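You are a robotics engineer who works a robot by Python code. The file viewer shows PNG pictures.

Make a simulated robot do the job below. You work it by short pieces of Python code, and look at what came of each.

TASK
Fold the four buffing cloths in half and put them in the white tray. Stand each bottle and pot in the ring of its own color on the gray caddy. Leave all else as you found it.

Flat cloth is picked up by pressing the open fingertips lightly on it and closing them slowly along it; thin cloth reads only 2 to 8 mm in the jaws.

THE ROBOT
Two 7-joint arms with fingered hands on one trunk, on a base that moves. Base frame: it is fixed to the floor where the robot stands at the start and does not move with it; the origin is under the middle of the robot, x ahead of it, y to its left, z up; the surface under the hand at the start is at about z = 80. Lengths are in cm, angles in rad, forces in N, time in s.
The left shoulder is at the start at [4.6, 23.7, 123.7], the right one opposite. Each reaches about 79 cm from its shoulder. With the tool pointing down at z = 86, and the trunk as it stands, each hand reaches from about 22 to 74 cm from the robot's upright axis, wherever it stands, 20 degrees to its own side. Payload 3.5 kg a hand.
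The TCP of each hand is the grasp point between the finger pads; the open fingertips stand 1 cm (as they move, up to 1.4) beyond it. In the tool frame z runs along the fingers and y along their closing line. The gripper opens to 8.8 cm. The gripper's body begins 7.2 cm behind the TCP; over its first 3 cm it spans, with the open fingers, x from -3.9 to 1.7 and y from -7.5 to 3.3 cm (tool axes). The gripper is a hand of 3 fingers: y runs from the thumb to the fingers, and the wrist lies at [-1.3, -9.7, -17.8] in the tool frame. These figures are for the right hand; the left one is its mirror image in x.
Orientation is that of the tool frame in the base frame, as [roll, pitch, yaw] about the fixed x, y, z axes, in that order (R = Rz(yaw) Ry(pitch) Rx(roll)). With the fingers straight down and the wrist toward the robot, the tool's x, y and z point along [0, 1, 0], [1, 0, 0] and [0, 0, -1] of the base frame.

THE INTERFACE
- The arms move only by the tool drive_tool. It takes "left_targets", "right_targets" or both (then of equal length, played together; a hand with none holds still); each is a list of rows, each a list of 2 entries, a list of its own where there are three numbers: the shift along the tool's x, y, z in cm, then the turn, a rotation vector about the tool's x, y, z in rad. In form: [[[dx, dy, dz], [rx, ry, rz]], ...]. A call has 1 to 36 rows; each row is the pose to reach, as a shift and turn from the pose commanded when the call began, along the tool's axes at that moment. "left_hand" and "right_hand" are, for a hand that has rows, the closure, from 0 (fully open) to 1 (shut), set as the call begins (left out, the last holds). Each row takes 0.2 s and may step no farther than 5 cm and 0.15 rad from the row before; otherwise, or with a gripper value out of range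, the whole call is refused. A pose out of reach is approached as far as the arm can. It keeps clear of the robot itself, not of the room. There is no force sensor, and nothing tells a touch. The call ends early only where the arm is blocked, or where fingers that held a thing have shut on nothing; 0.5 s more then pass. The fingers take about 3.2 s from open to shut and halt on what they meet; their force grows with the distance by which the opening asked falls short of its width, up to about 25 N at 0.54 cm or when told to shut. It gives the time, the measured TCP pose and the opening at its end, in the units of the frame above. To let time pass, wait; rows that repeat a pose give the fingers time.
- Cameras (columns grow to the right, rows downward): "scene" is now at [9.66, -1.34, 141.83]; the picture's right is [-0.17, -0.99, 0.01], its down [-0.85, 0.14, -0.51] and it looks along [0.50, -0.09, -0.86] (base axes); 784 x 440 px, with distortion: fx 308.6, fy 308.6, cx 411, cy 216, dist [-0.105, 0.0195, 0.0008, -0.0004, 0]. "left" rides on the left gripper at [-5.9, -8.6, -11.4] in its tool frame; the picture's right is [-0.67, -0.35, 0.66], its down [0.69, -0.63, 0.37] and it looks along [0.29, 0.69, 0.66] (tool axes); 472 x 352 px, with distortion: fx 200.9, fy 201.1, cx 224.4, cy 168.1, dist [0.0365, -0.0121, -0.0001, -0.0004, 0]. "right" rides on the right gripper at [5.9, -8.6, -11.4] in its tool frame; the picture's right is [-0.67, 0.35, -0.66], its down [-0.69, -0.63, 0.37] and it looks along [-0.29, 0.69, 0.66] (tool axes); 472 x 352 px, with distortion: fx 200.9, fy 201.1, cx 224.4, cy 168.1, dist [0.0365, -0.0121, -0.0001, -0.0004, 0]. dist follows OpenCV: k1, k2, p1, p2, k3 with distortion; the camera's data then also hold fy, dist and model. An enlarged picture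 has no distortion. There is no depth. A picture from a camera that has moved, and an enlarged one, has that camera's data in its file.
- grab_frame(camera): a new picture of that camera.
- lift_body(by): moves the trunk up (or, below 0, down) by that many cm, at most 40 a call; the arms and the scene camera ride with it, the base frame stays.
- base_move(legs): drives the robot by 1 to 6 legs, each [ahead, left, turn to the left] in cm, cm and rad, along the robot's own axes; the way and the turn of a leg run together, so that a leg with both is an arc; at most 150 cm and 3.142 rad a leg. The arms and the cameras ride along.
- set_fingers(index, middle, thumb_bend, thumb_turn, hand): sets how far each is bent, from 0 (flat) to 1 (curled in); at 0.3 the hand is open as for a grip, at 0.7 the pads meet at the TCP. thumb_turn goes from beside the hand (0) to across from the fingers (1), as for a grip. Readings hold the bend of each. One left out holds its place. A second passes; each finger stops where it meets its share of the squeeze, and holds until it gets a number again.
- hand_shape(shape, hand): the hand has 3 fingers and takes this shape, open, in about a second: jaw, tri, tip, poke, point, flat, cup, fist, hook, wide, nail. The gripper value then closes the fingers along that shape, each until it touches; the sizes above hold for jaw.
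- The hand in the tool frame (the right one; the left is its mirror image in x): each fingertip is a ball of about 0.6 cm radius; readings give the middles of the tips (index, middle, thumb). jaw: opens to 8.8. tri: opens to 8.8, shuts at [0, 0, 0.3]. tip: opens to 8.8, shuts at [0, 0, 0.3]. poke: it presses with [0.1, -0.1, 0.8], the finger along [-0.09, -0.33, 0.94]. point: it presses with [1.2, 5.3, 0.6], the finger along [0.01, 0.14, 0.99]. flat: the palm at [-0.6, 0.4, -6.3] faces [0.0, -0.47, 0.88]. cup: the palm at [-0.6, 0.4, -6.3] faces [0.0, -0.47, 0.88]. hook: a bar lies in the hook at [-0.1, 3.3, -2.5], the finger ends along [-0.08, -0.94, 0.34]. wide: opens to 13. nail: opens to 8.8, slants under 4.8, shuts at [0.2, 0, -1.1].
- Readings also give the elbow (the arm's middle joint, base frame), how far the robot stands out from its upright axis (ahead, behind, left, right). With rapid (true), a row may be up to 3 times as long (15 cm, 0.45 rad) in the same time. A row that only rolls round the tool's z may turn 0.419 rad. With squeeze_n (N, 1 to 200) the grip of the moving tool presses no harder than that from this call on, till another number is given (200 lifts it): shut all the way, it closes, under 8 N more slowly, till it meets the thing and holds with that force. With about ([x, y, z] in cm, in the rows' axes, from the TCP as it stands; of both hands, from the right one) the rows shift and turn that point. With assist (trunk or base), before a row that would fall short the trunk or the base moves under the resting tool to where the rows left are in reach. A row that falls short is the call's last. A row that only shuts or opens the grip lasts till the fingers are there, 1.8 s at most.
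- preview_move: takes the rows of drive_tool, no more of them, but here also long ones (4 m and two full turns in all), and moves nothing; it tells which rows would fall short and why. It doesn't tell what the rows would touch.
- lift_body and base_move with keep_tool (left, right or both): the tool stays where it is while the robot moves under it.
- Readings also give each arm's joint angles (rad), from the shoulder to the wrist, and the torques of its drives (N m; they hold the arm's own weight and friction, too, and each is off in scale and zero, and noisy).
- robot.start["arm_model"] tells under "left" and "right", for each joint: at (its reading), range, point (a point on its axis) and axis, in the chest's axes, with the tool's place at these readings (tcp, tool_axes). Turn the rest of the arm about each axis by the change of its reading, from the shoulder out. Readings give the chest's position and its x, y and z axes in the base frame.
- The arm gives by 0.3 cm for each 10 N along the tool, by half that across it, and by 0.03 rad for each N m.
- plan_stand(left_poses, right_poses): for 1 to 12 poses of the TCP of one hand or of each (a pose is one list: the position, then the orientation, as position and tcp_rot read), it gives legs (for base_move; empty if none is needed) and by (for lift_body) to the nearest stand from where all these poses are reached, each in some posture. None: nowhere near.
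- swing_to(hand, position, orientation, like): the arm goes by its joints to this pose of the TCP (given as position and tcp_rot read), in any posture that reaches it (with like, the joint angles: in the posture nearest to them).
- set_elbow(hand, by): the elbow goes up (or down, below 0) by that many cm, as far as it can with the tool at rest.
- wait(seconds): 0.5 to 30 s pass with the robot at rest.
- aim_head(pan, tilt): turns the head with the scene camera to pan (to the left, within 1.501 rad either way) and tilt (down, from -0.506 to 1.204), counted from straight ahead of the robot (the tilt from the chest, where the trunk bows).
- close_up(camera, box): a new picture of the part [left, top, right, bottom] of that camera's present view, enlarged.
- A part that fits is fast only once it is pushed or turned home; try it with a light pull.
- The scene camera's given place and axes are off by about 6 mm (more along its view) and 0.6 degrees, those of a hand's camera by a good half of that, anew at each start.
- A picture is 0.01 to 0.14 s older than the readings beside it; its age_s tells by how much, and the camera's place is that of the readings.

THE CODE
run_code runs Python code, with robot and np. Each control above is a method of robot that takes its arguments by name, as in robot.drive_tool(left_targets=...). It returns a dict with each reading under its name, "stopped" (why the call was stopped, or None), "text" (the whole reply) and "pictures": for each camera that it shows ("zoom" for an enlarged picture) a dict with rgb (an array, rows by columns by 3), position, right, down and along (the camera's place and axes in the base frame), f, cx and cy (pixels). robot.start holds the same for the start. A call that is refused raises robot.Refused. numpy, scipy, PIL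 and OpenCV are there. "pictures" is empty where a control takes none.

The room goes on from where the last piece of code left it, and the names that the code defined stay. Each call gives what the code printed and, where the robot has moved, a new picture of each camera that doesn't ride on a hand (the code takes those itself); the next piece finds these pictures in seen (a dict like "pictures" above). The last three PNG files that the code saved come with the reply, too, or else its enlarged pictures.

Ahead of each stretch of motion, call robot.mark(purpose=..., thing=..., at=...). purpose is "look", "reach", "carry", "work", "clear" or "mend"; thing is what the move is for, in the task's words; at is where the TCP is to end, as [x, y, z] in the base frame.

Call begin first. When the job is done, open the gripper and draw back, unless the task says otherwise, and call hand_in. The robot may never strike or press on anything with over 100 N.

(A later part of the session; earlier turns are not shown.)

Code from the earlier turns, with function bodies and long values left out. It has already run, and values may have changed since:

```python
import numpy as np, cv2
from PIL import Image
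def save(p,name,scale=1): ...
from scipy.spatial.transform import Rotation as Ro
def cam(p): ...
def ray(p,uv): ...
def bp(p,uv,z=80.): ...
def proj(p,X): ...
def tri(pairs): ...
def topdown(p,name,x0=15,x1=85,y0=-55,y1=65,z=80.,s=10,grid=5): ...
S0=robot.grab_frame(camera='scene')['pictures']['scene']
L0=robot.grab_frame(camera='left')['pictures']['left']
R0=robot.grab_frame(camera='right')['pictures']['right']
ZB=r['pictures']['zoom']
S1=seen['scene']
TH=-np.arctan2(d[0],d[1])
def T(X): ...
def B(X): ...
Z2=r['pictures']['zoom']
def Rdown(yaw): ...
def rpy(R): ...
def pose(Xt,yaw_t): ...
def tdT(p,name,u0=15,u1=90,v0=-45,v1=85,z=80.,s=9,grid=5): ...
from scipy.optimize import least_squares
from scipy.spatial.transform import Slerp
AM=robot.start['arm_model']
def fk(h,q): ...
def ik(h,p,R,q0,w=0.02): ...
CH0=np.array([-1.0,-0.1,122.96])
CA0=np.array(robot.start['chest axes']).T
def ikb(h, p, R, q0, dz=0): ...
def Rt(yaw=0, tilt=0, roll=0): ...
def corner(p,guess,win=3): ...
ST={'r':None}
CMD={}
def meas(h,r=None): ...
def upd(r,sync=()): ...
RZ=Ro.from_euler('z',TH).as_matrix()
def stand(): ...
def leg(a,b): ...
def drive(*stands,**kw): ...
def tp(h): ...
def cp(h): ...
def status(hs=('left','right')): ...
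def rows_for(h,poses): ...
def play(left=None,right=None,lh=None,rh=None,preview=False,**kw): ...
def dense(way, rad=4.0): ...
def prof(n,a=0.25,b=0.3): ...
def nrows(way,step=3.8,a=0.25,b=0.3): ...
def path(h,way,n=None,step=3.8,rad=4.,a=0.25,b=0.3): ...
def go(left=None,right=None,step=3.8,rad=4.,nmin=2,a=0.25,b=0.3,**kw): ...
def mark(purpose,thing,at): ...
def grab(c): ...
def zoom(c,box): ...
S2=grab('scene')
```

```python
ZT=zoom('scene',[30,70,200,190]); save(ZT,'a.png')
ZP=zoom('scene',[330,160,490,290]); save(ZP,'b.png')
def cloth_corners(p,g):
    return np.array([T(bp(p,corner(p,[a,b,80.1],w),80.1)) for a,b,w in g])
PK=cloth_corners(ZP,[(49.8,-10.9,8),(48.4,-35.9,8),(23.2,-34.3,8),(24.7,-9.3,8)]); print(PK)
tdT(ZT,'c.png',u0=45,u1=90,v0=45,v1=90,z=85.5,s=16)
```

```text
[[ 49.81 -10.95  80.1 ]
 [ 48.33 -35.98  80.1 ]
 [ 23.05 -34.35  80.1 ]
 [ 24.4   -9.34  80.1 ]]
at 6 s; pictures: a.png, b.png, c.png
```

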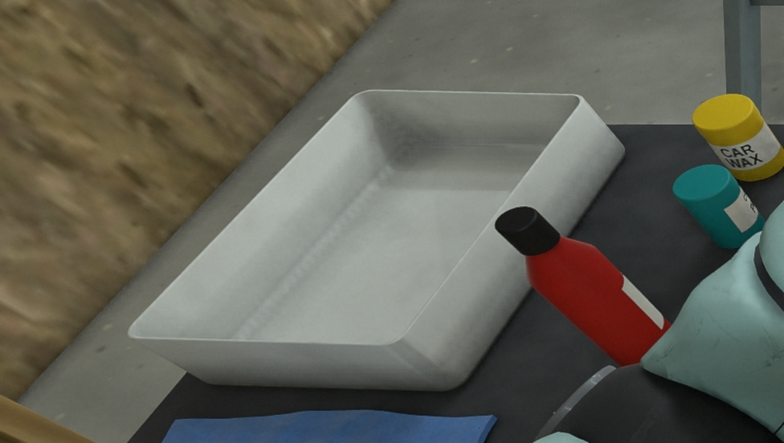

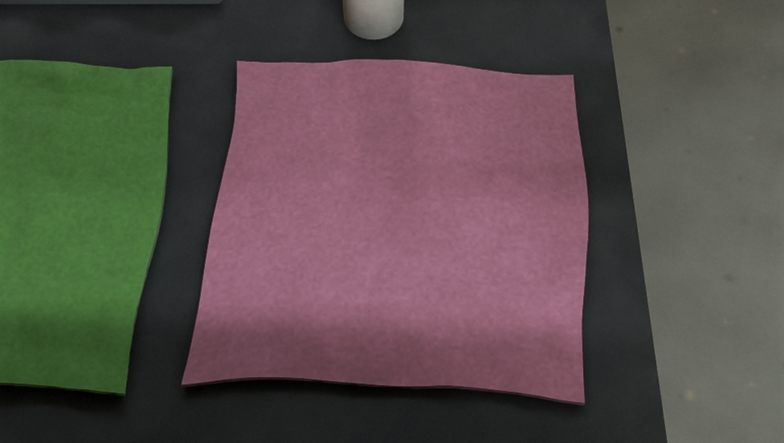

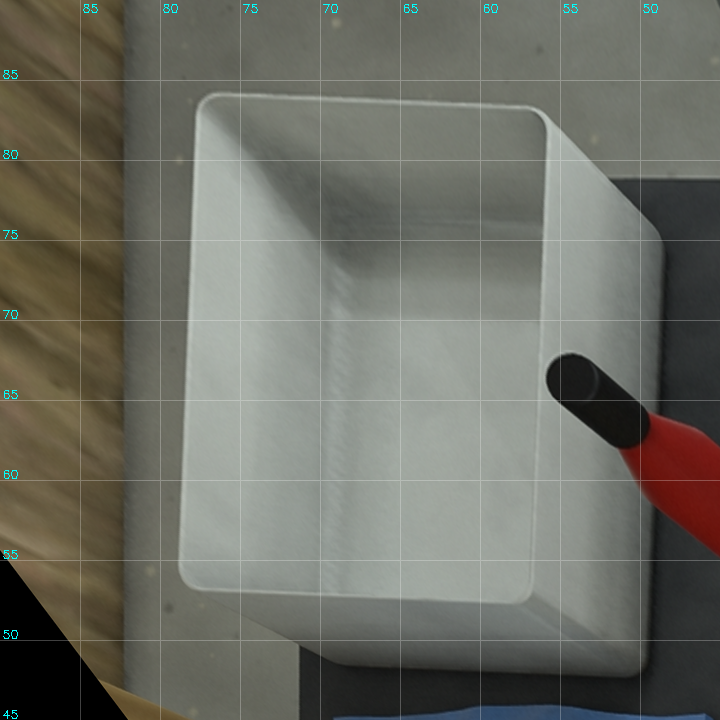

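```python
def grasp_pts(C,inset=2.2):
    l=(C[0]+C[3])/2; r_=(C[1]+C[2])/2; e=(l-r_); e[2]=0; e/=np.linalg.norm(e)
    yaw=np.arctan2(-e[0],e[1]); return l-inset*e, r_+inset*e, yaw
gl,gr,gy=grasp_pts(PK); print(gl,gr,gy)
def at(p,z): return np.array([p[0],p[1],z],float)
Rg=Rt(gy)
wl=[(at(gl,90),Rg),(at(gl,83.5),Rg)]; wr=[(at(gr,88.5),Rg),(at(gr,83.5),Rg)]
go(wl,wr,preview=True)
mark('reach','pink buffing cloth',at(gr,81))
r=go(wl,wr,lh=0.4,rh=0.4); status()
Lp=grab('left');Rp=grab('right'); save(Lp,'a.png',2); save(Rp,'b.png',2)
```

```text
[ 36.98 -12.35  80.1 ] [ 35.81 -32.97  80.1 ] -0.056727515123041077
every row is in reach
left fingertips at the last pose, as now bent (base frame): [[36.5, -24.1, 83.4], [37.1, -22.9, 83.3], [27.3, -20.4, 83.5]]
right fingertips at the last pose, as now bent (base frame): [[30.0, -42.6, 83.4], [29.6, -44.0, 83.3], [20.5, -39.8, 83.5]]
left pos [ 36.92 -12.16  83.56] err [-0.06  0.19  0.06] rot err [-0.003, 0.001, -0.001] w 5.26 tips [[-0.5, 3.17, 0.32], [0.91, 3.37, 0.25], [0.05, -3.34, 0.31]] q [0.536, 0.539, -0.86, 1.855, 0.644, -1.604, 1.499] tau [5.88, 3.05, 4.54, 5.35, -0.13, -0.08, -0.13] elbow [11.25 13.59 99.99]
right pos [ 35.8  -32.75  83.64] err [-0.01  0.21  0.14] rot err [-0.005, 0.002, 0.001] w 5.26 tips [[0.5, 3.15, 0.38], [-0.92, 3.21, 0.34], [0.05, -3.29, 0.33]] q [0.353, 0.319, -0.646, 1.873, 0.49, -1.745, 1.381] tau [8.02, 0.0, 2.96, 4.09, -0.23, 0.07, 0.07] elbow [  6.18 -53.4   95.6 ]
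at 9 s; pictures: scene, a.png, b.png
```

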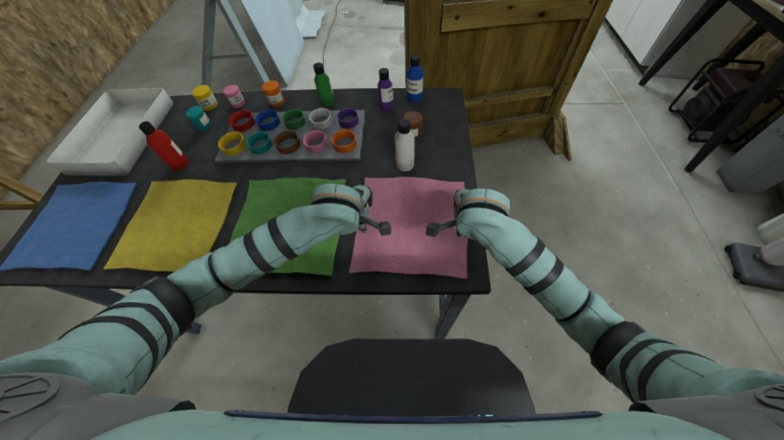

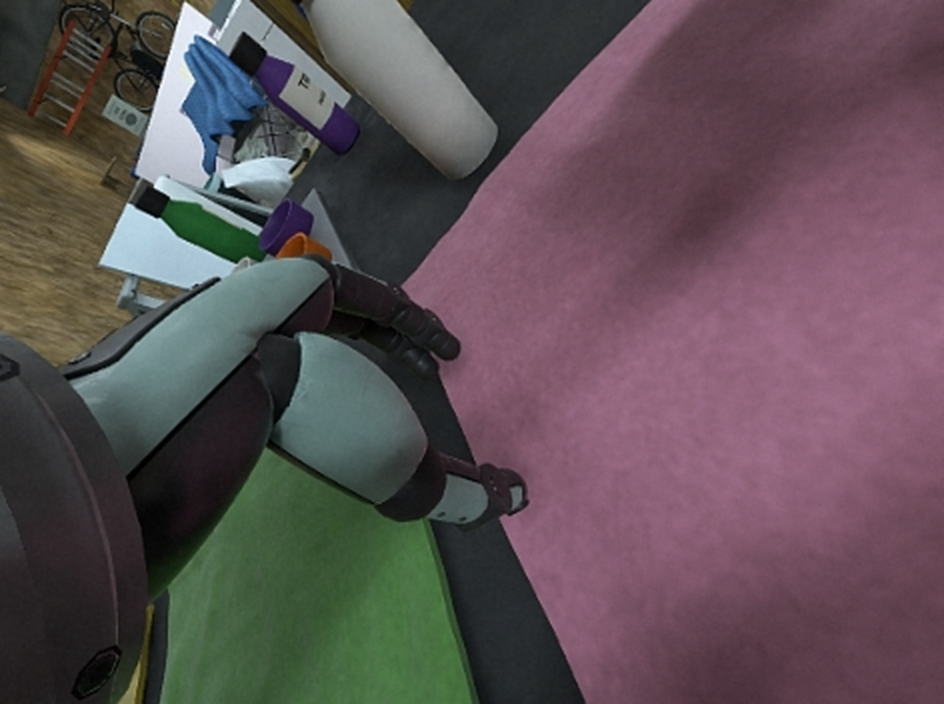

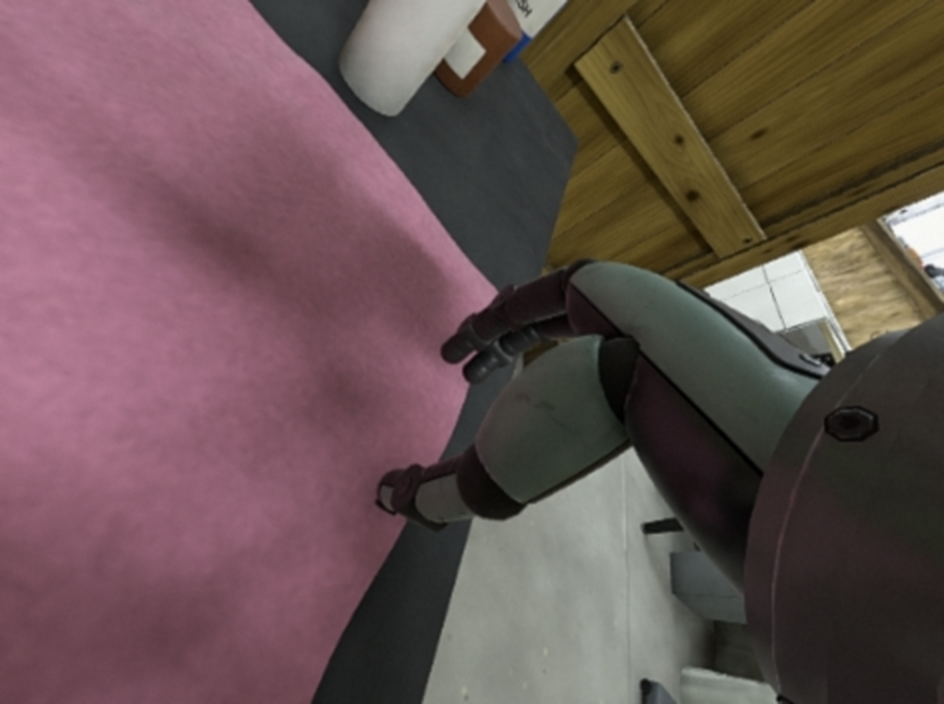

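```python
S3=grab('scene')
def hue_mask(rgb,name):
    hsv=cv2.cvtColor(rgb,cv2.COLOR_RGB2HSV).astype(int); h,s,v=hsv[...,0],hsv[...,1],hsv[...,2]
    return {'pink':((h>150)|(h<3))&(s>50)&(v>70),'green':(h>40)&(h<70)&(s>80)&(v>45),'yellow':(h>18)&(h<35)&(s>120)&(v>55),'blue':(h>98)&(h<118)&(s>90)&(v>55)}[name]
kw=dict(u0=20,u1=55,v0=-40,v1=0,s=20,grid=0)
for z in (79.7,80.0,80.3,80.6):
    ms=[hue_mask(tdT(p,None,z=z,**kw),'pink') for p in (ZP,Lp,Rp)]
    out=[]
    for v in (-17,-22,-27):
        c=int((0-v)*20); out.append([round(55-(np.argmax(m[60:,c])+60)/20,2) for m in ms])
    o2=[]
    for u in (30,35):
        rr=int((55-u)*20); o2.append([round(0-np.argmax(ms[0][rr,150:])/20-7.5,2),round(0-np.argmax(ms[1][rr,150:])/20-7.5,2),round(-40+np.argmax(ms[0][rr,::-1])/20,2),round(-40+np.argmax(ms[2][rr,::-1])/20,2)])
    print(z,np.array(out).tolist(),np.array(o2).tolist())
ims=[tdT(p,None,z=80.3,**kw) for p in (ZP,Lp,Rp)]
Image.fromarray(np.hstack(ims)).resize((1500,437)).save('a.png')
```

```text
79.7 [[49.9, 51.45, 51.45], [50.15, 51.8, 51.85], [49.65, 51.35, 51.4]] [[-9.85, -9.25, -35.05, -35.2], [-10.1, -11.2, -35.85, -34.25]]
80.0 [[49.7, 50.75, 51.0], [49.9, 51.3, 51.4], [49.4, 50.85, 50.95]] [[-9.95, -9.4, -35.0, -35.05], [-10.2, -11.35, -35.8, -34.25]]
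80.3 [[49.45, 50.35, 50.6], [49.7, 50.85, 50.9], [49.2, 50.4, 50.5]] [[-10.0, -9.55, -34.95, -34.9], [-10.25, -11.45, -35.75, -34.35]]
80.6 [[49.2, 49.9, 50.1], [49.45, 50.35, 50.45], [48.95, 49.85, 50.0]] [[-10.1, -9.75, -34.9, -34.7], [-10.3, -11.55, -35.75, -34.35]]
at 9 s; pictures: a.png
```

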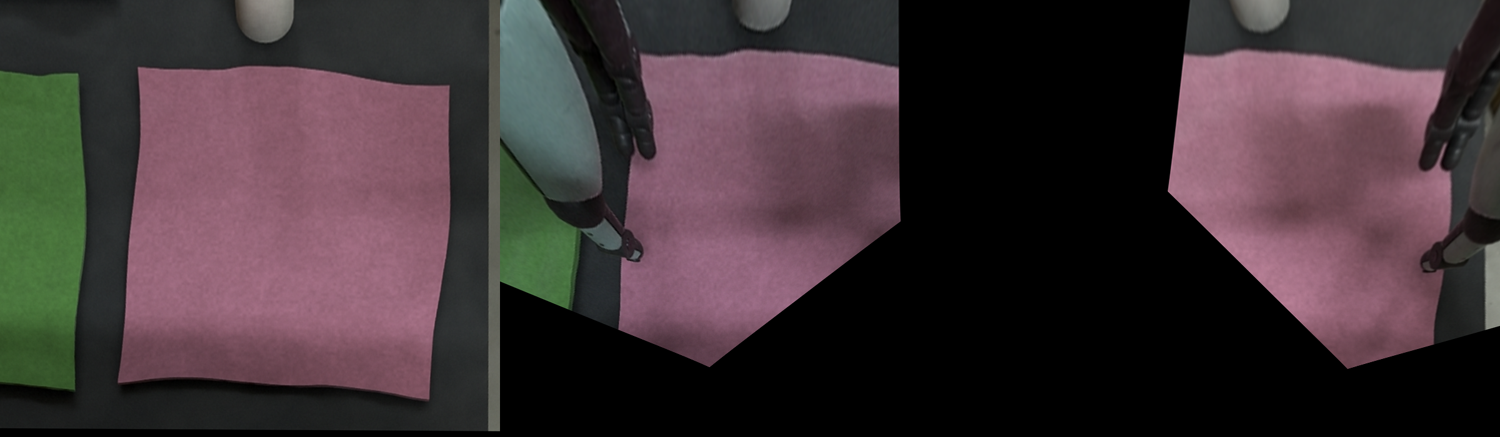

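```python
def tipsW(h,r=None):
    r=r or ST['r']; p,R=meas(h,r); return p+np.array(r[h+'_fingertips'])@R.T
def overlay(p,pts,rad=0.6,scale=2,col=(0,255,0)):
    im=cv2.resize(p['rgb'],None,fx=scale,fy=scale,interpolation=cv2.INTER_CUBIC)
    for X in pts:
        uv=(proj(p,X)+0.5)*scale-0.5; d=np.dot(X-p['position'],p['along'])
        cv2.circle(im,(int(round(uv[0])),int(round(uv[1]))),int(round(rad*p['f']/d*scale)),col,1,cv2.LINE_AA)
    return im
ZLp=zoom('left',[180,150,300,270]); ZRp=zoom('right',[160,150,280,270])
print({k:v for k,v in ZLp.items() if k!='rgb'},ZLp['rgb'].shape)
Image.fromarray(np.hstack([overlay(ZLp,tipsW('left'))[:,100:-100],overlay(ZRp,tipsW('right'))[:,100:-100]])).save('a.png')
ZH=zoom('scene',[330,170,490,260])
pc=[Lp['position'],Rp['position']]
Image.fromarray(overlay(ZH,list(tipsW('left'))+list(tipsW('right'))+pc)).save('b.png')
```

```text
{'position': array([ 21.94, -24.67,  94.98]), 'right': array([-0.55, -0.52, -0.65]), 'down': array([-0.37,  0.85, -0.37]), 'along': array([ 0.75,  0.04, -0.66]), 'f': 592.1, 'cx': 190.2, 'cy': 53.2, 'age_s': 0.111} (351, 472, 3)
at 9 s; pictures: a.png, b.png
```

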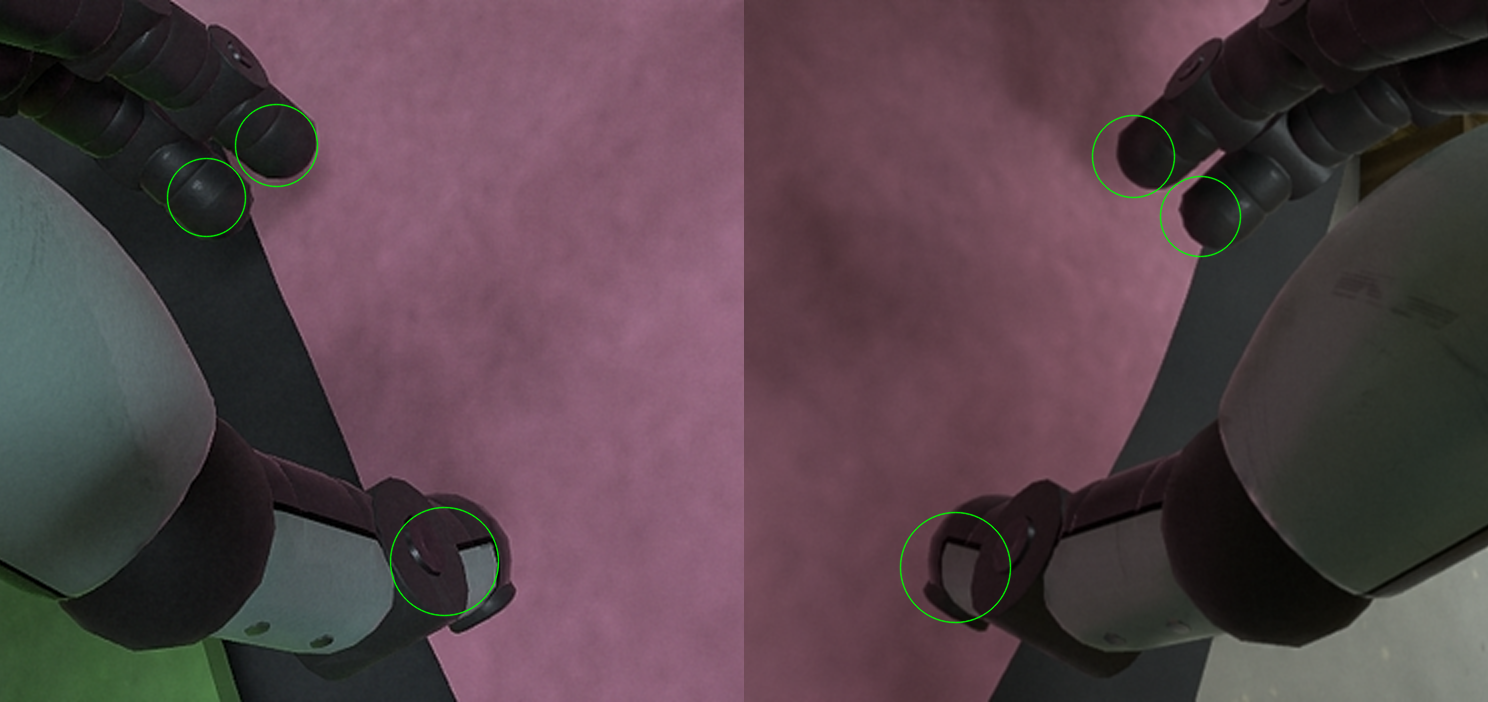

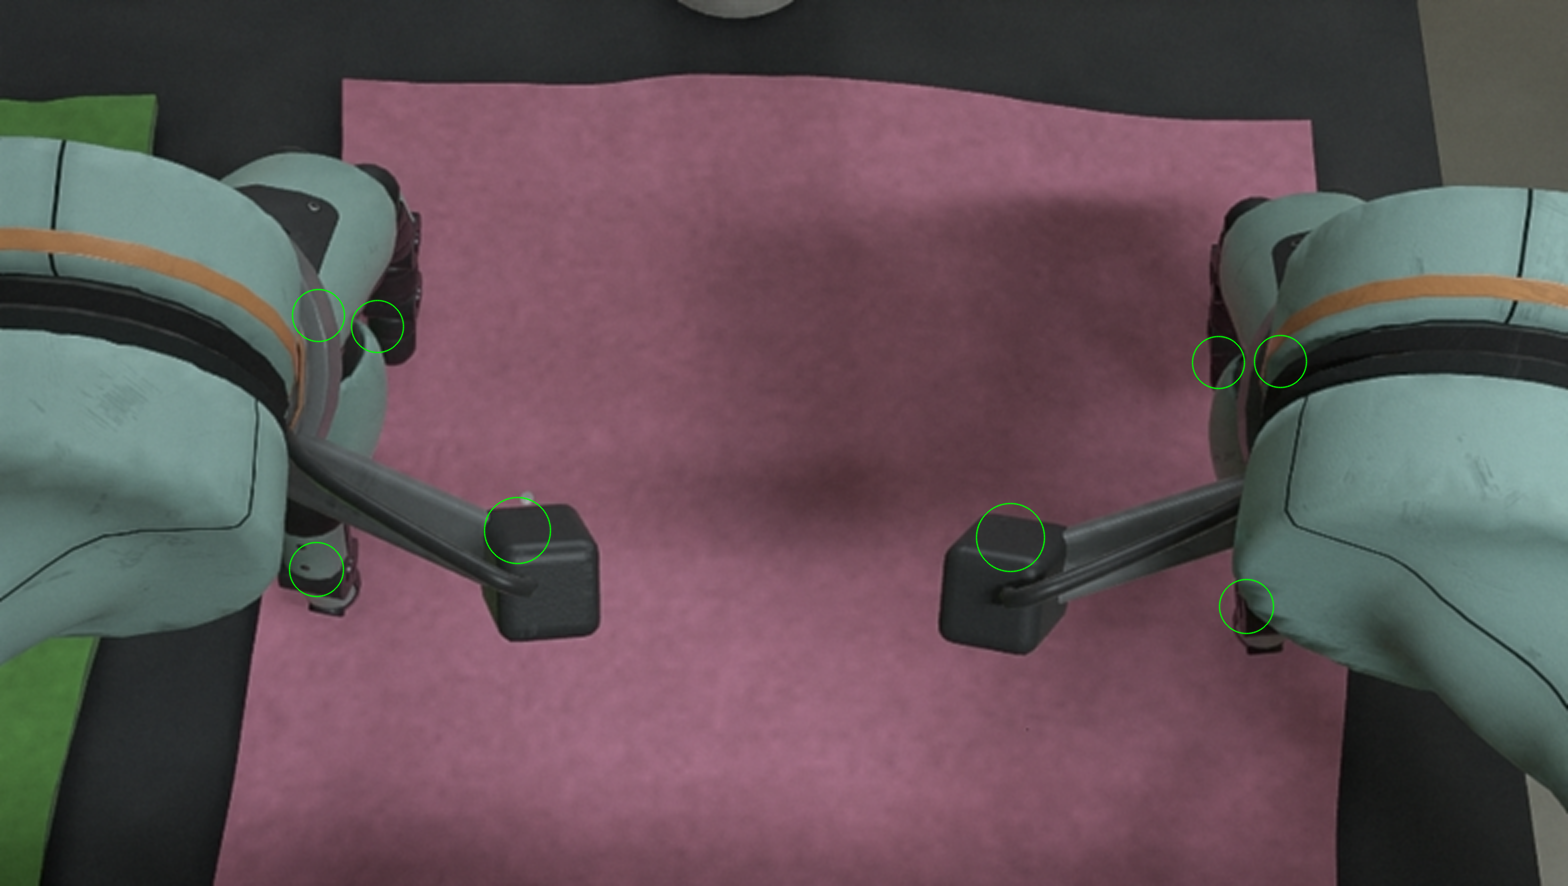

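```python
CAL={'scene':np.zeros(6),'left':np.zeros(6),'right':np.zeros(6)}
def corr(p,c,x=None):
    x=CAL[c] if x is None else x
    R=np.array([p['right'],p['down'],p['along']],float); U,_,Vt=np.linalg.svd(R); R=U@Vt
    q=dict(p); q['position']=np.array(p['position'])+x[:3]@R
    Rn=Ro.from_rotvec(x[3:]).as_matrix().T@R; q['right'],q['down'],q['along']=Rn; return q
PT={'pFL':(49.8,-10.9),'pFR':(48.3,-36),'pNR':(23.1,-34.3),'pNL':(24.5,-9.3),
'gFL':(49.4,18.9),'gFR':(49.3,-6.1),'gNR':(23.9,-5.9),'gNL':(23.9,19.2),
'yFL':(49.7,47.6),'yFR':(48.7,22.4),'yNR':(23.3,23.9),'yNL':(24.4,49),
'bFL':(49.4,77.9),'bFR':(49.5,52.5),'bNR':(24.2,52.4),'bNL':(23.8,77.5)}
VIS=[(S0,'scene','pFL pFR pNR pNL gFL gFR gNR gNL yFL yFR yNR yNL bFR bNR'),(S1,'scene','gFL gNL yFL yFR yNR yNL bFL'),(S3,'scene','pFL pFR pNR pNL gFL gNR gFR yFL yFR yNL bFL bFR bNR'),(L0,'left','gFL yFR yFL bFR bFL'),(R0,'right','gFL gFR pFL pFR'),(ZP,'scene','pFL pFR pNR pNL gFR gNR')]
OBS=[];tiles=[]
for p,c,ns in VIS:
    for n in ns.split():
        uv=corner(p,[*PT[n],80.1],8 if p is ZP else 3); OBS.append((p,c,n,uv,1.0 if p is ZP else 0.5))
        t=cv2.getRectSubPix(p['rgb'],(17,17),(float(uv[0]),float(uv[1]))); t=cv2.resize(t,(102,102),interpolation=cv2.INTER_CUBIC); cv2.circle(t,(51,51),2,(255,0,0),-1); cv2.putText(t,n,(1,10),0,0.4,(255,255,255),1); tiles.append(t)
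while len(tiles)%10: tiles.append(np.zeros((102,102,3),np.uint8))
Image.fromarray(np.vstack([np.hstack(tiles[i:i+10]) for i in range(0,len(tiles),10)])).save('a.png')
tl,tr=tipsW('left'),tipsW('right')
KN=[(ZH,'scene',tl[0],(393/2,341/2),1.5),(ZH,'scene',tl[2],(334/2,587/2),1.5),(ZH,'scene',tr[2],(1264/2,624/2),2)]
for X,uv in zip(tl,[(281,143),(214,195),(453,550)]): KN.append((ZLp,'left',X,((uv[0]+100)/2,uv[1]/2),3))
for X,uv in zip(tr,[(1152-744,150),(1216-744,210),(985-744,556)]): KN.append((ZRp,'right',X,((uv[0]+100)/2,uv[1]/2),3))
# far edge samples, as seen by the three cameras
def edge_pts(p,vs):
    m=hue_mask(tdT(p,None,z=80.3,**kw),'pink'); out=[]
    for v in vs:
        c=int(-v*20); out.append(proj(p,B([55-(np.argmax(m[60:,c])+60)/20,v,80.3])))
    return np.array(out)
EZ=edge_pts(ZP,np.arange(-35,-11.4,0.5)); EL=edge_pts(Lp,np.arange(-30,-13,3.)); ER=edge_pts(Rp,np.arange(-33,-16,3.))
names=list(PT)
def res(x):
    cal={'scene':x[:6],'left':x[6:12],'right':x[12:18]}; zc=x[18]; P=x[19:].reshape(-1,3); o=[]
    for p,c,n,uv,s in OBS: o+=list((proj(corr(p,c,cal[c]),B(P[names.index(n)]))-uv)/s)
    for p,c,X,uv,s in KN: o+=list((proj(corr(p,c,cal[c]),X)-uv)/s)
    ez=T(bp(corr(ZP,'scene',cal['scene']),EZ,zc))
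    for p,c,E in ((Lp,'left',EL),(Rp,'right',ER)):
        e=T(bp(corr(p,c,cal[c]),E,zc)); o+=list((e[:,0]-np.interp(e[:,1],ez[:,1],ez[:,0]))/0.25)
    o+=list((P[:,2]-zc)/0.15)
    o+=list(x[:6]/np.array([.35,.35,.6,.006,.006,.006]))+list(x[6:18]/np.tile([.22,.22,.3,.004,.004,.004],2))
    o+=list((P[:,:2]-np.array([PT[n] for n in names])).ravel()/5)
    return np.array(o)
x0=np.r_[np.zeros(18),80.3,np.array([[*PT[n],80.3] for n in names]).ravel()]
s=least_squares(res,x0,loss='soft_l1'); x=s.x
print(s.cost,np.round(x[:18].reshape(3,6),4).tolist(),x[18]); PW=dict(zip(names,x[19:].reshape(-1,3)))
for n in names: print(n,PW[n])
print(np.round(res(x)[:2*len(OBS)+2*len(KN)+12],1))
```

```text
41.77514648104593 [[-0.2719, -0.2777, -0.4488, 0.0014, -0.0007, -0.0056], [0.04, 0.0346, 0.1606, -0.0062, -0.0086, 0.0018], [-0.267, 0.2811, -0.0803, 0.0131, 0.0012, 0.0002]] 80.77837569840977
pFL [ 49.81 -10.52  80.77]
pFR [ 48.37 -35.53  80.81]
pNR [ 23.25 -34.06  80.75]
pNL [24.43 -9.08 80.74]
gFL [49.07 19.14 80.8 ]
gFR [49.26 -5.78 80.78]
gNR [23.79 -5.65 80.75]
gNL [23.61 19.35 80.77]
yFL [49.39 47.77 80.82]
yFR [48.48 22.69 80.75]
yNR [23.11 24.08 80.79]
yNL [24.16 49.08 80.79]
bFL [48.88 78.04 80.69]
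bFR [49.11 52.57 80.75]
bNR [23.91 52.9  80.73]
bNL [23.8  77.5  80.78]
[-0.1  0.1  0.2  0.5  0.1  0.3  0.4  0.   0.4  1.5 -0.1 -0.5  0.3  0.1 -0.1  0.3 -0.2  0.2  0.4  0.2  0.3  0.1 -0.   0.   0.3 -0.   1.4  0.1 -0.4
  0.5  0.3 -0.   0.2  0.3  0.4 -0.9 -0.1 -0.3  0.2 -0.3  0.5 -0.3  0.3  0.4  1.1  1.1  1.   1.8  0.4  1.1  2.1  1.9  1.4  1.1  0.5  0.5  0.3  0.6
  0.6 -0.   0.2  0.4  0.2 -0.4 -0.9 -0.2 -2.  -0.2 -0.4 -0.7 -0.1  0.6 -0.6 -0.3  0.3 -0.  -0.1  0.9  0.3 -6.5 -0.1  0.9  0.3  0.7  5.9 -0.8 -0.9
 -0.4 -0.8  0.6 -0.6 -1.  -0.5 -0.5 -0.8 -0.4 -0.9 -0.6  0.2 -0.2 -0.5 -1.6 -2.1  0.1  0.3 -1.4 -0.2 -1.2 -0.   0.9 -0.5  0.3 -0.2  0.4 -1.2 -0.
 -0.2  0.3 -0.3  0.9  0.7  0.7 -0.4  0.4  0.7 -0.1  0.5 -0.2]
at 9 s; pictures: a.png
```

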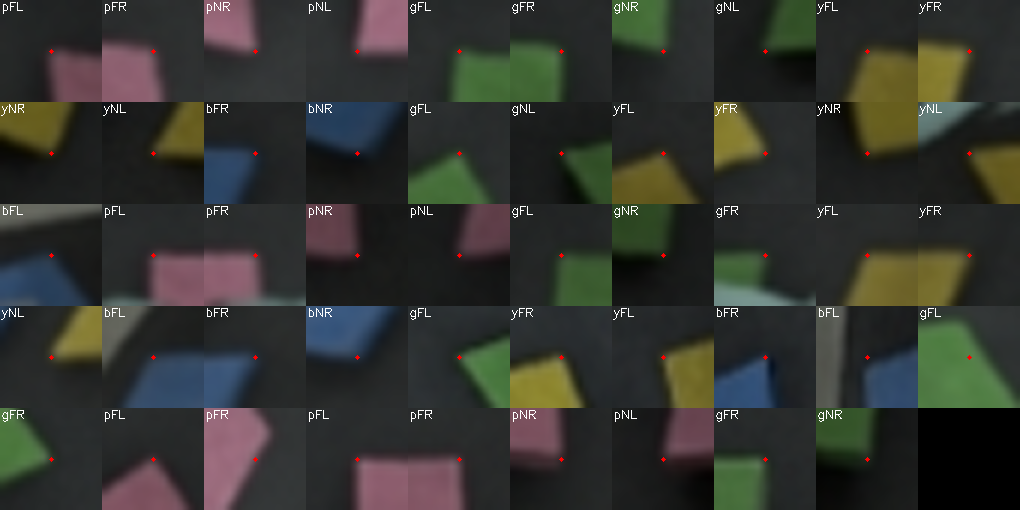

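```python
for i,o in enumerate(OBS):
    if o[0] is R0 and o[2]=='gFL': OBS[i]=(o[0],o[1],o[2],o[3]+np.array([-1.3,-6.3]),0.7)
    if o[0] is R0 and o[2]=='pFR': OBS[i]=(o[0],o[1],o[2],o[3]+np.array([2.8,-4.7]),0.7)
s=least_squares(res,x0,loss='soft_l1'); x=s.x
print(s.cost,np.round(x[:18].reshape(3,6),4).tolist(),x[18]); PW=dict(zip(names,x[19:].reshape(-1,3)))
for n in names: print(n,PW[n])
print(np.round(res(x)[:2*len(OBS)+2*len(KN)+12],1))
cov=np.linalg.inv(s.jac.T@s.jac); print(np.round(np.sqrt(np.diag(cov))[:25],4).tolist())
```

```text
26.071865169645363 [[-0.2563, -0.3677, -0.4352, 0.0002, -0.0008, -0.0059], [0.0395, 0.0401, 0.1952, -0.0066, -0.0086, 0.0015], [-0.2881, 0.0425, -0.2406, 0.0006, 0.0021, 0.001]] 80.76504671525409
pFL [ 49.75 -10.57  80.77]
pFR [ 48.54 -35.55  80.71]
pNR [ 23.27 -34.08  80.75]
pNL [24.44 -9.09 80.73]
gFL [49.03 19.14 81.02]
gFR [49.21 -5.82 80.77]
gNR [23.81 -5.66 80.74]
gNL [23.63 19.35 80.76]
yFL [49.38 47.77 80.81]
yFR [48.49 22.7  80.74]
yNR [23.13 24.09 80.77]
yNL [24.16 49.09 80.78]
bFL [48.85 78.02 80.68]
bFR [49.1  52.57 80.74]
bNR [23.91 52.91 80.71]
bNL [23.8  77.5  80.77]
[ 0.3  0.6 -0.2 -0.1  0.   0.4  0.3  0.1 -0.   0.8  0.2 -0.1  0.2  0.1 -0.2  0.1 -0.3  0.2  0.3  0.1  0.2 -0.  -0.   0.   0.3  0.   1.4  0.1  0.1
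  0.1  0.2  0.1  0.1  0.4  0.2 -0.6 -0.2 -0.2  0.2 -0.3  0.5 -0.3  0.5  0.7  1.   0.5  1.1  1.8  0.4  1.1  1.2  0.9  1.5  1.1  0.7  0.8  0.2  0.5
  0.5 -0.2  0.2  0.3  0.2 -0.4 -0.9 -0.3 -2.  -0.2 -0.6 -0.5 -0.1  0.5 -0.5 -0.3  0.4 -0.  -0.   0.9 -0.2 -0.1  0.2 -0.2  0.7 -0.6  0.4  0.6 -0.4
  0.1 -0.9 -0.4 -0.5 -1.1 -0.5 -0.6 -0.4 -0.  -0.8 -0.6  0.1 -0.2 -0.6 -1.6 -2.2  0.3  0.3 -1.5 -0.3 -1.3  0.   0.9 -0.4  0.4 -0.2  0.4 -0.5 -0.1
 -0.2  0.3 -0.3  0.9  0.7  0.7 -0.6  0.2  0.5 -0.2  0.4 -0.3]
[0.1065, 0.2183, 0.084, 0.003, 0.0015, 0.0009, 0.0717, 0.1016, 0.1573, 0.0033, 0.0032, 0.0028, 0.0825, 0.0791, 0.1365, 0.0029, 0.0034, 0.0024, 0.1226, 0.1447, 0.0728, 0.1761, 0.148, 0.1147, 0.1781]
at 9 s; pictures: none, as the robot has not moved
```

```python
CAL={'scene':x[:6].copy(),'left':x[6:12].copy(),'right':x[12:18].copy()}
def grab(c): return corr(robot.grab_frame(camera=c)['pictures'][c],c)
def zoom(c,box): return corr(robot.close_up(camera=c,box=[int(v) for v in box])['pictures']['zoom'],c)
S0c,S1c,S2c,S3c=[corr(p,'scene') for p in (S0,S1,S2,S3)]; L0c=corr(L0,'left'); R0c=corr(R0,'right')
def CC(k): return np.array([PW[k+n] for n in ('FL','FR','NR','NL')])
gl,gr,gy=grasp_pts(CC('p')); gl[0]+=0.15; gr[0]+=0.15; print(gl,gr,gy); Rg=Rt(gy)
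def sync(*hs):
    for h in hs or ('left','right'): CMD[h]=meas(h)
sync()
r=go([(at(gl,81.4),Rg)],[(at(gr,81.4),Rg)],nmin=5); status()
def hands(name='a.png',box=(130,110,330,300),sc=1.5):
    a=zoom('left',box); b=zoom('right',(450-box[2],box[1],450-box[0],box[3]))
    im=Image.fromarray(np.hstack([a['rgb'],b['rgb']])); im.resize((int(im.width*sc),int(im.height*sc)),Image.LANCZOS).save(name); return a,b
hands();
```

```text
[ 37.14 -12.03  80.75] [ 36.16 -32.62  80.73] -0.047609002716170565
left pos [ 37.13 -12.13  81.46] err [-0.01 -0.1   0.06] rot err [-0.003, 0.002, -0.001] w 5.26 tips [[-0.5, 3.17, 0.32], [0.91, 3.37, 0.25], [0.05, -3.34, 0.31]] q [0.525, 0.525, -0.883, 1.792, 0.588, -1.531, 1.489] tau [5.8, 2.46, 4.27, 5.11, -0.06, -0.09, -0.11] elbow [10.92 13.28 99.6 ]
right pos [ 36.15 -32.68  81.43] err [-0.01 -0.06  0.03] rot err [0.002, -0.004, 0.001] w 5.27 tips [[0.5, 3.15, 0.38], [-0.92, 3.21, 0.34], [0.05, -3.29, 0.33]] q [0.353, 0.333, -0.677, 1.805, 0.442, -1.632, 1.367] tau [8.45, 0.25, 3.45, 3.79, -0.17, 0.09, 0.1] elbow [  6.08 -53.75  95.7 ]
at 10 s; pictures: scene, a.png
```

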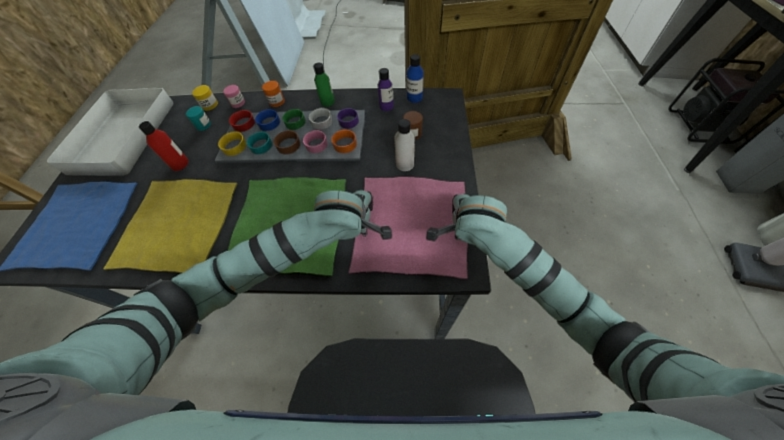

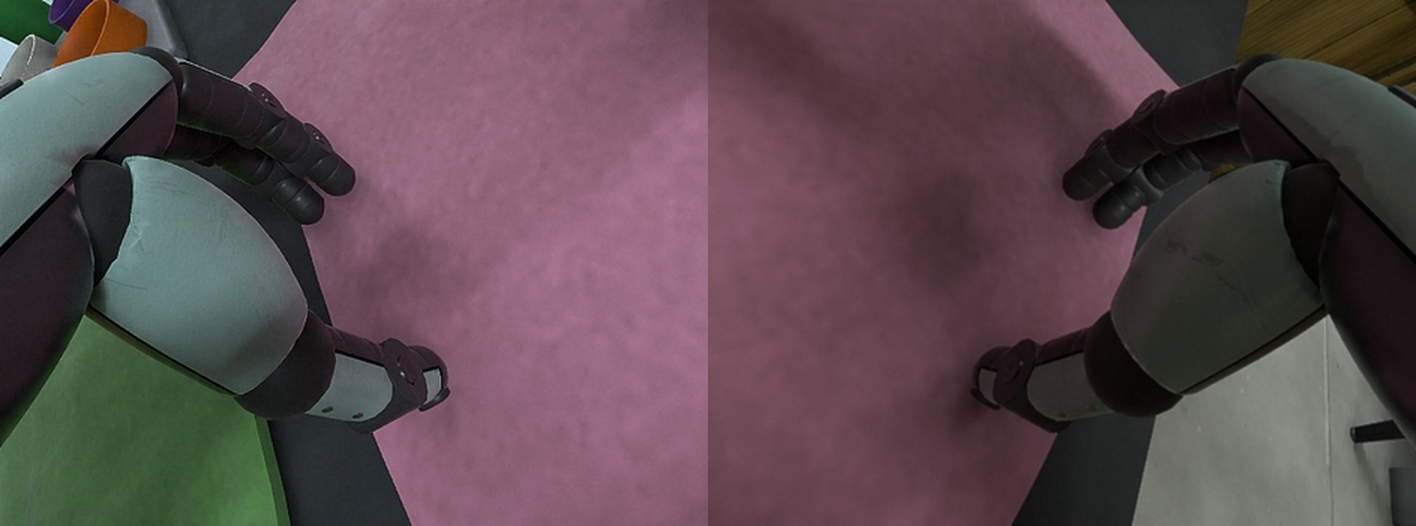

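```python
r=go([(at(gl,81.1),Rg)],[(at(gr,81.1),Rg)],nmin=2); status()
hands();
```

```text
left pos [ 37.14 -12.12  81.29] err [ 0.   -0.09  0.19] rot err [-0.003, 0.001, -0.001] w 5.27 tips [[-0.5, 3.17, 0.32], [0.91, 3.37, 0.25], [0.05, -3.34, 0.31]] q [0.524, 0.524, -0.885, 1.785, 0.581, -1.522, 1.487] tau [4.75, 2.2, 3.12, 4.49, 0.25, -0.11, -0.12] elbow [10.95 13.19 99.6 ]
right pos [ 36.15 -32.66  81.27] err [-0.01 -0.04  0.17] rot err [0.002, -0.002, -0.003] w 5.27 tips [[0.5, 3.15, 0.38], [-0.92, 3.21, 0.34], [0.05, -3.29, 0.33]] q [0.353, 0.332, -0.679, 1.798, 0.438, -1.628, 1.368] tau [7.45, 0.68, 2.21, 3.17, 0.17, 0.14, 0.02] elbow [  6.17 -53.72  95.6 ]
at 11 s; pictures: scene, a.png
```

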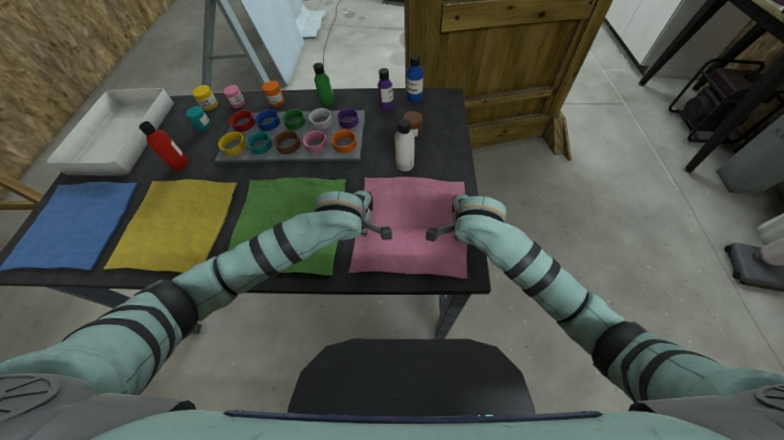

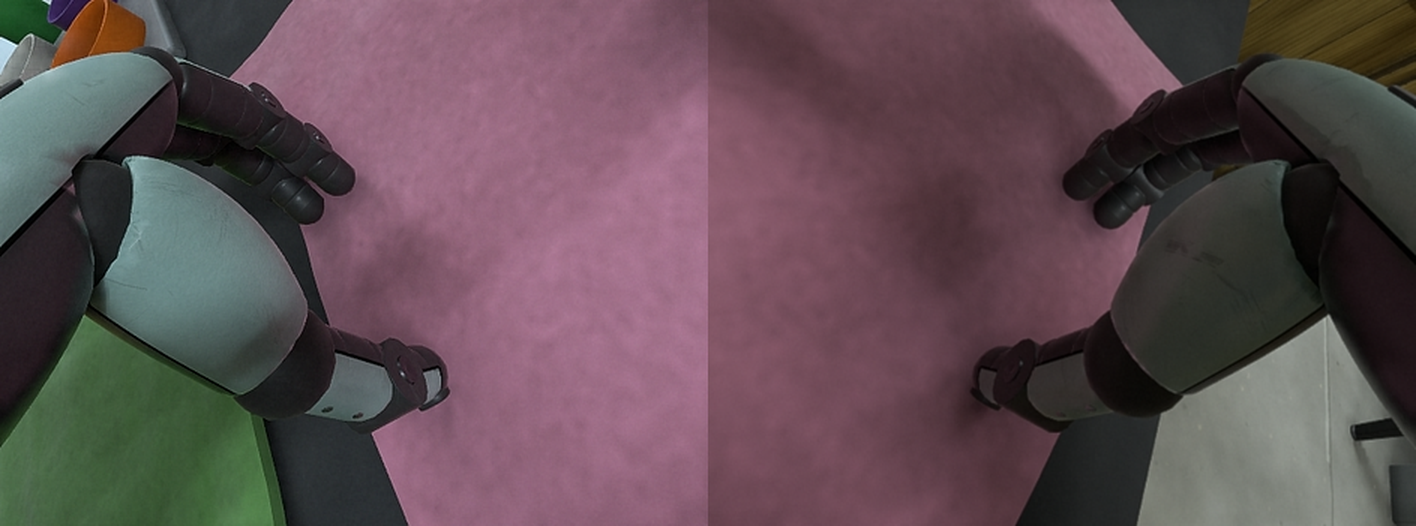

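```python
mark('work','pink buffing cloth',at(gr,81))
r=play([(at(gl,81.03),Rg)]*12,[(at(gr,81.03),Rg)]*12,lh=1,rh=1); status()
hands();
save(zoom('scene',[330,160,490,290]),'b.png')
```

```text
left pos [ 37.19 -12.08  81.32] err [ 0.05 -0.05  0.29] rot err [-0.005, 0.001, 0.001] w 0.2 tips [[-0.62, 0.29, 0.28], [0.73, 0.52, 0.34], [-0.17, -1.19, 0.16]] q [0.525, 0.524, -0.883, 1.784, 0.583, -1.52, 1.487] tau [4.08, 2.29, 2.08, 3.88, 0.55, -0.07, -0.15] elbow [10.95 13.19 99.6 ]
right pos [ 36.23 -32.61  81.21] err [0.07 0.01 0.18] rot err [0.002, -0.004, -0.001] w 0.49 tips [[0.6, 0.65, 0.33], [-0.97, 0.64, 0.2], [0.13, -0.47, 0.06]] q [0.354, 0.332, -0.679, 1.794, 0.436, -1.623, 1.367] tau [5.92, 1.49, 2.1, 2.54, 0.19, -0.24, -0.01] elbow [  6.17 -53.72  95.7 ]
at 16 s; pictures: scene, a.png, b.png
```

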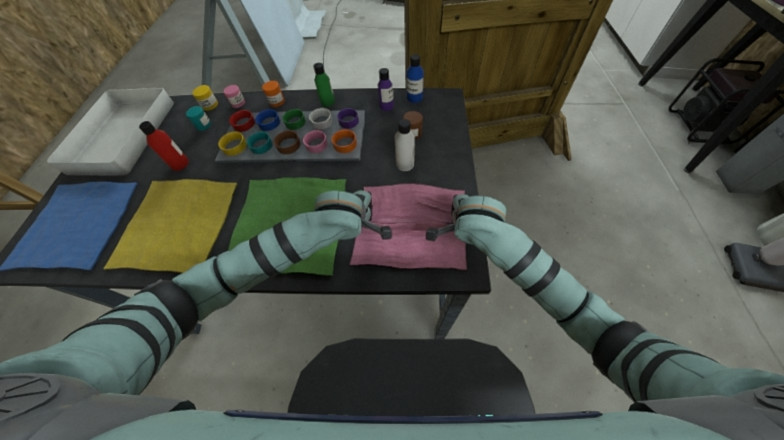

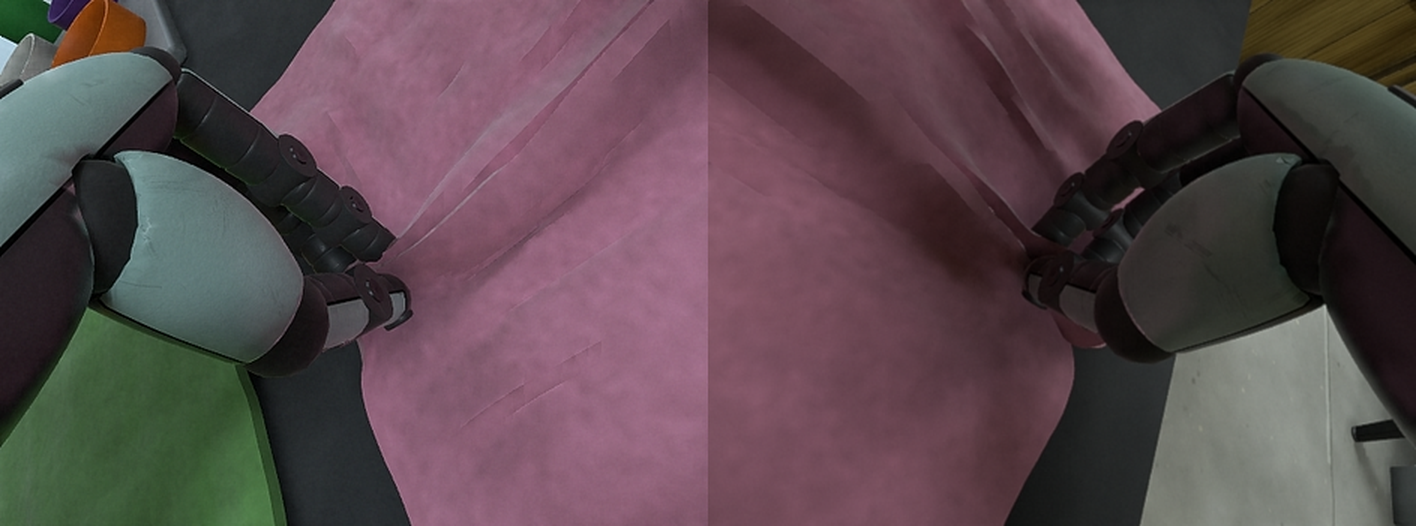

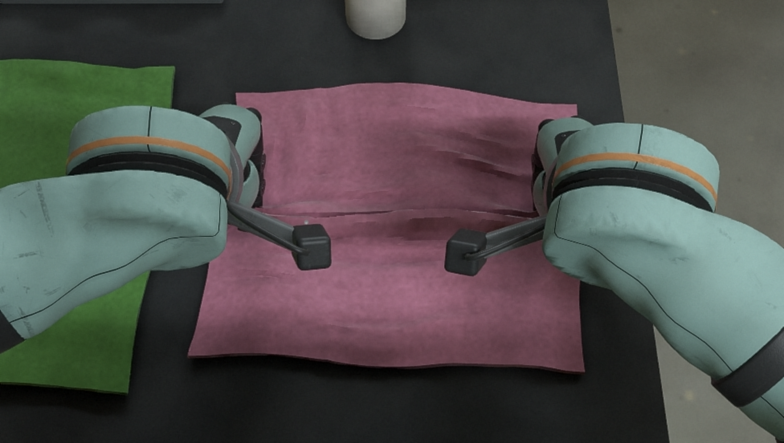

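```python
sep=np.linalg.norm((gl-gr)[:2]); mid=(gl+gr)/2; print(sep)
def pair(c,z,yaw,sep,tilt=0):
    e=np.array([-np.sin(yaw),np.cos(yaw),0]); R=Rt(yaw,tilt); return (at(c,z)+e*sep/2,R),(at(c,z)-e*sep/2,R)
def go2(ps,**kw): return go([p[0] for p in ps],[p[1] for p in ps],**kw)
mark('work','pink buffing cloth',at(gr,101))
r=go2([pair(mid,90,gy,sep),pair([37,-22.4],101,-0.01,sep)],step=2.0,a=0.4); status()
hands(box=(100,60,450,350));
save(zoom('scene',[300,110,520,290]),'b.png')
```

```text
20.613011977450657
left pos [ 37.15 -12.11 101.03] err [ 0.05 -0.02  0.03] rot err [0.0, 0.002, -0.003] w 0.18 tips [[-0.62, 0.29, 0.28], [0.71, 0.46, 0.16], [-0.17, -1.19, 0.16]] q [0.744, 0.485, -0.581, 2.122, 1.272, -2.389, 1.831] tau [7.28, 2.57, 4.8, 4.1, -0.13, -0.29, -0.12] elbow [ 17.02  11.31 103.7 ]
right pos [ 36.91 -32.75 100.99] err [ 0.02 -0.05 -0.01] rot err [0.007, 0.004, -0.001] w 0.12 tips [[0.46, 0.66, 0.28], [-0.65, 0.5, 0.33], [0.08, -0.49, 0.15]] q [0.607, 0.209, -0.389, 2.117, 1.115, -2.555, 1.646] tau [10.94, 0.67, 2.93, 2.5, -0.22, -0.1, 0.09] elbow [ 13.48 -49.5   98.9 ]
at 20 s; pictures: scene, a.png, b.png
```

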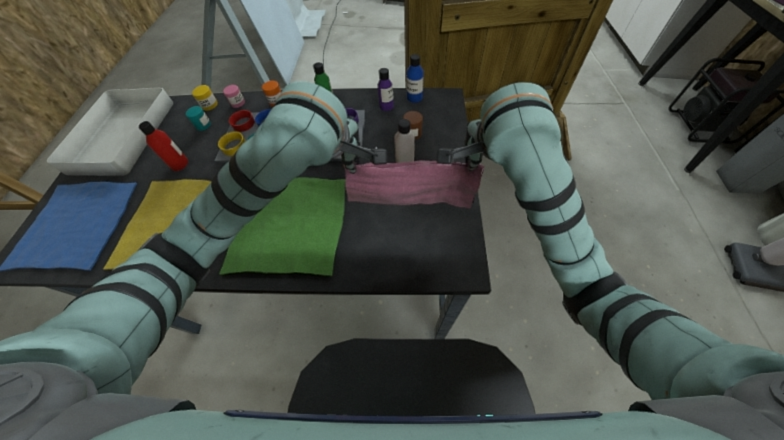

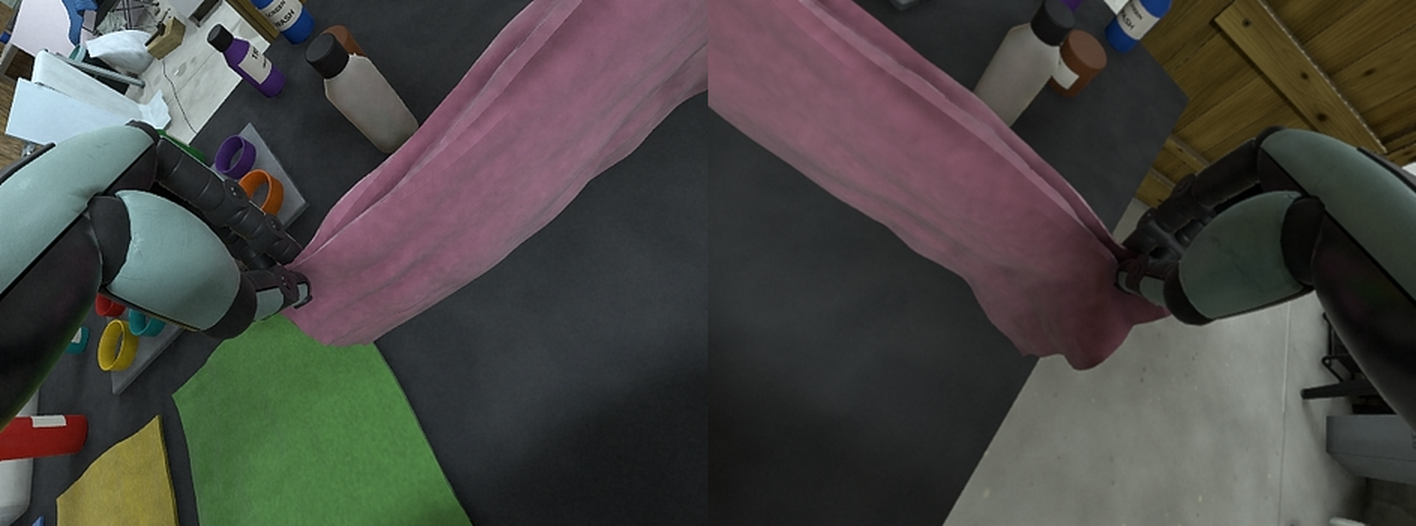

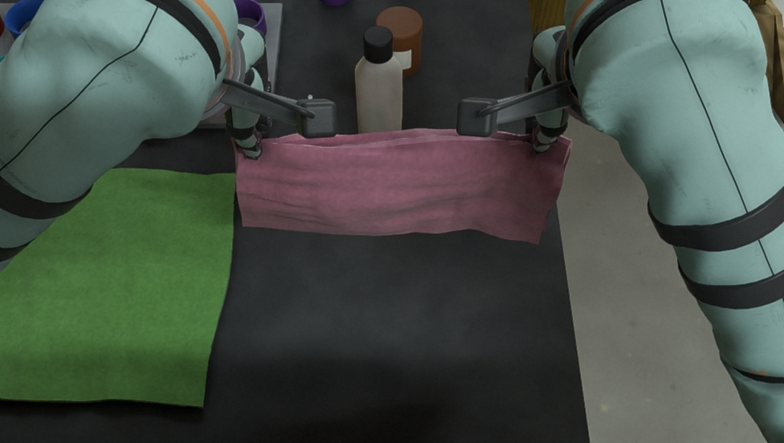

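```python
Zh=zoom('scene',[300,110,520,290])
def on_plane(p,uv,P0,n):
    o,d=ray(p,uv); o=T(o); d=T(d); t=((np.array(P0)-o)@n)/(d@n); return o+d*t[:,None]
print(on_plane(Zh,[[243,226],[400,236],[539,244]],[37,0,0],np.array([1.,0,0])))
print('frame foot',T(bp(S3c,[205,85],0)),T(bp(S1c,[690,140],0)))
HD=-np.pi/2-0.035
low=on_plane(Zh,[[243,226],[400,236],[539,244]],[37,0,0],np.array([1.,0,0]))[:,2].min()
if low>87:
    mark('carry','pink buffing cloth to the white tray',[58,67,101])
    drive([-10,78,0],[22,110,-np.pi/2],[69.6,113,HD]); status()
    S4=grab('scene'); tdT(S4,'a.png',u0=45,u1=90,v0=45,v1=90,z=86,s=16); hands('b.png',box=(100,60,450,350))
```

```text
[[ 37.    -9.26  89.23]
 [ 37.   -22.75  87.69]
 [ 37.   -35.15  86.42]]
frame foot [206.46 139.56   0.  ] [254.31 142.     0.  ]
at 20 s; pictures: 051_zoom.png
```

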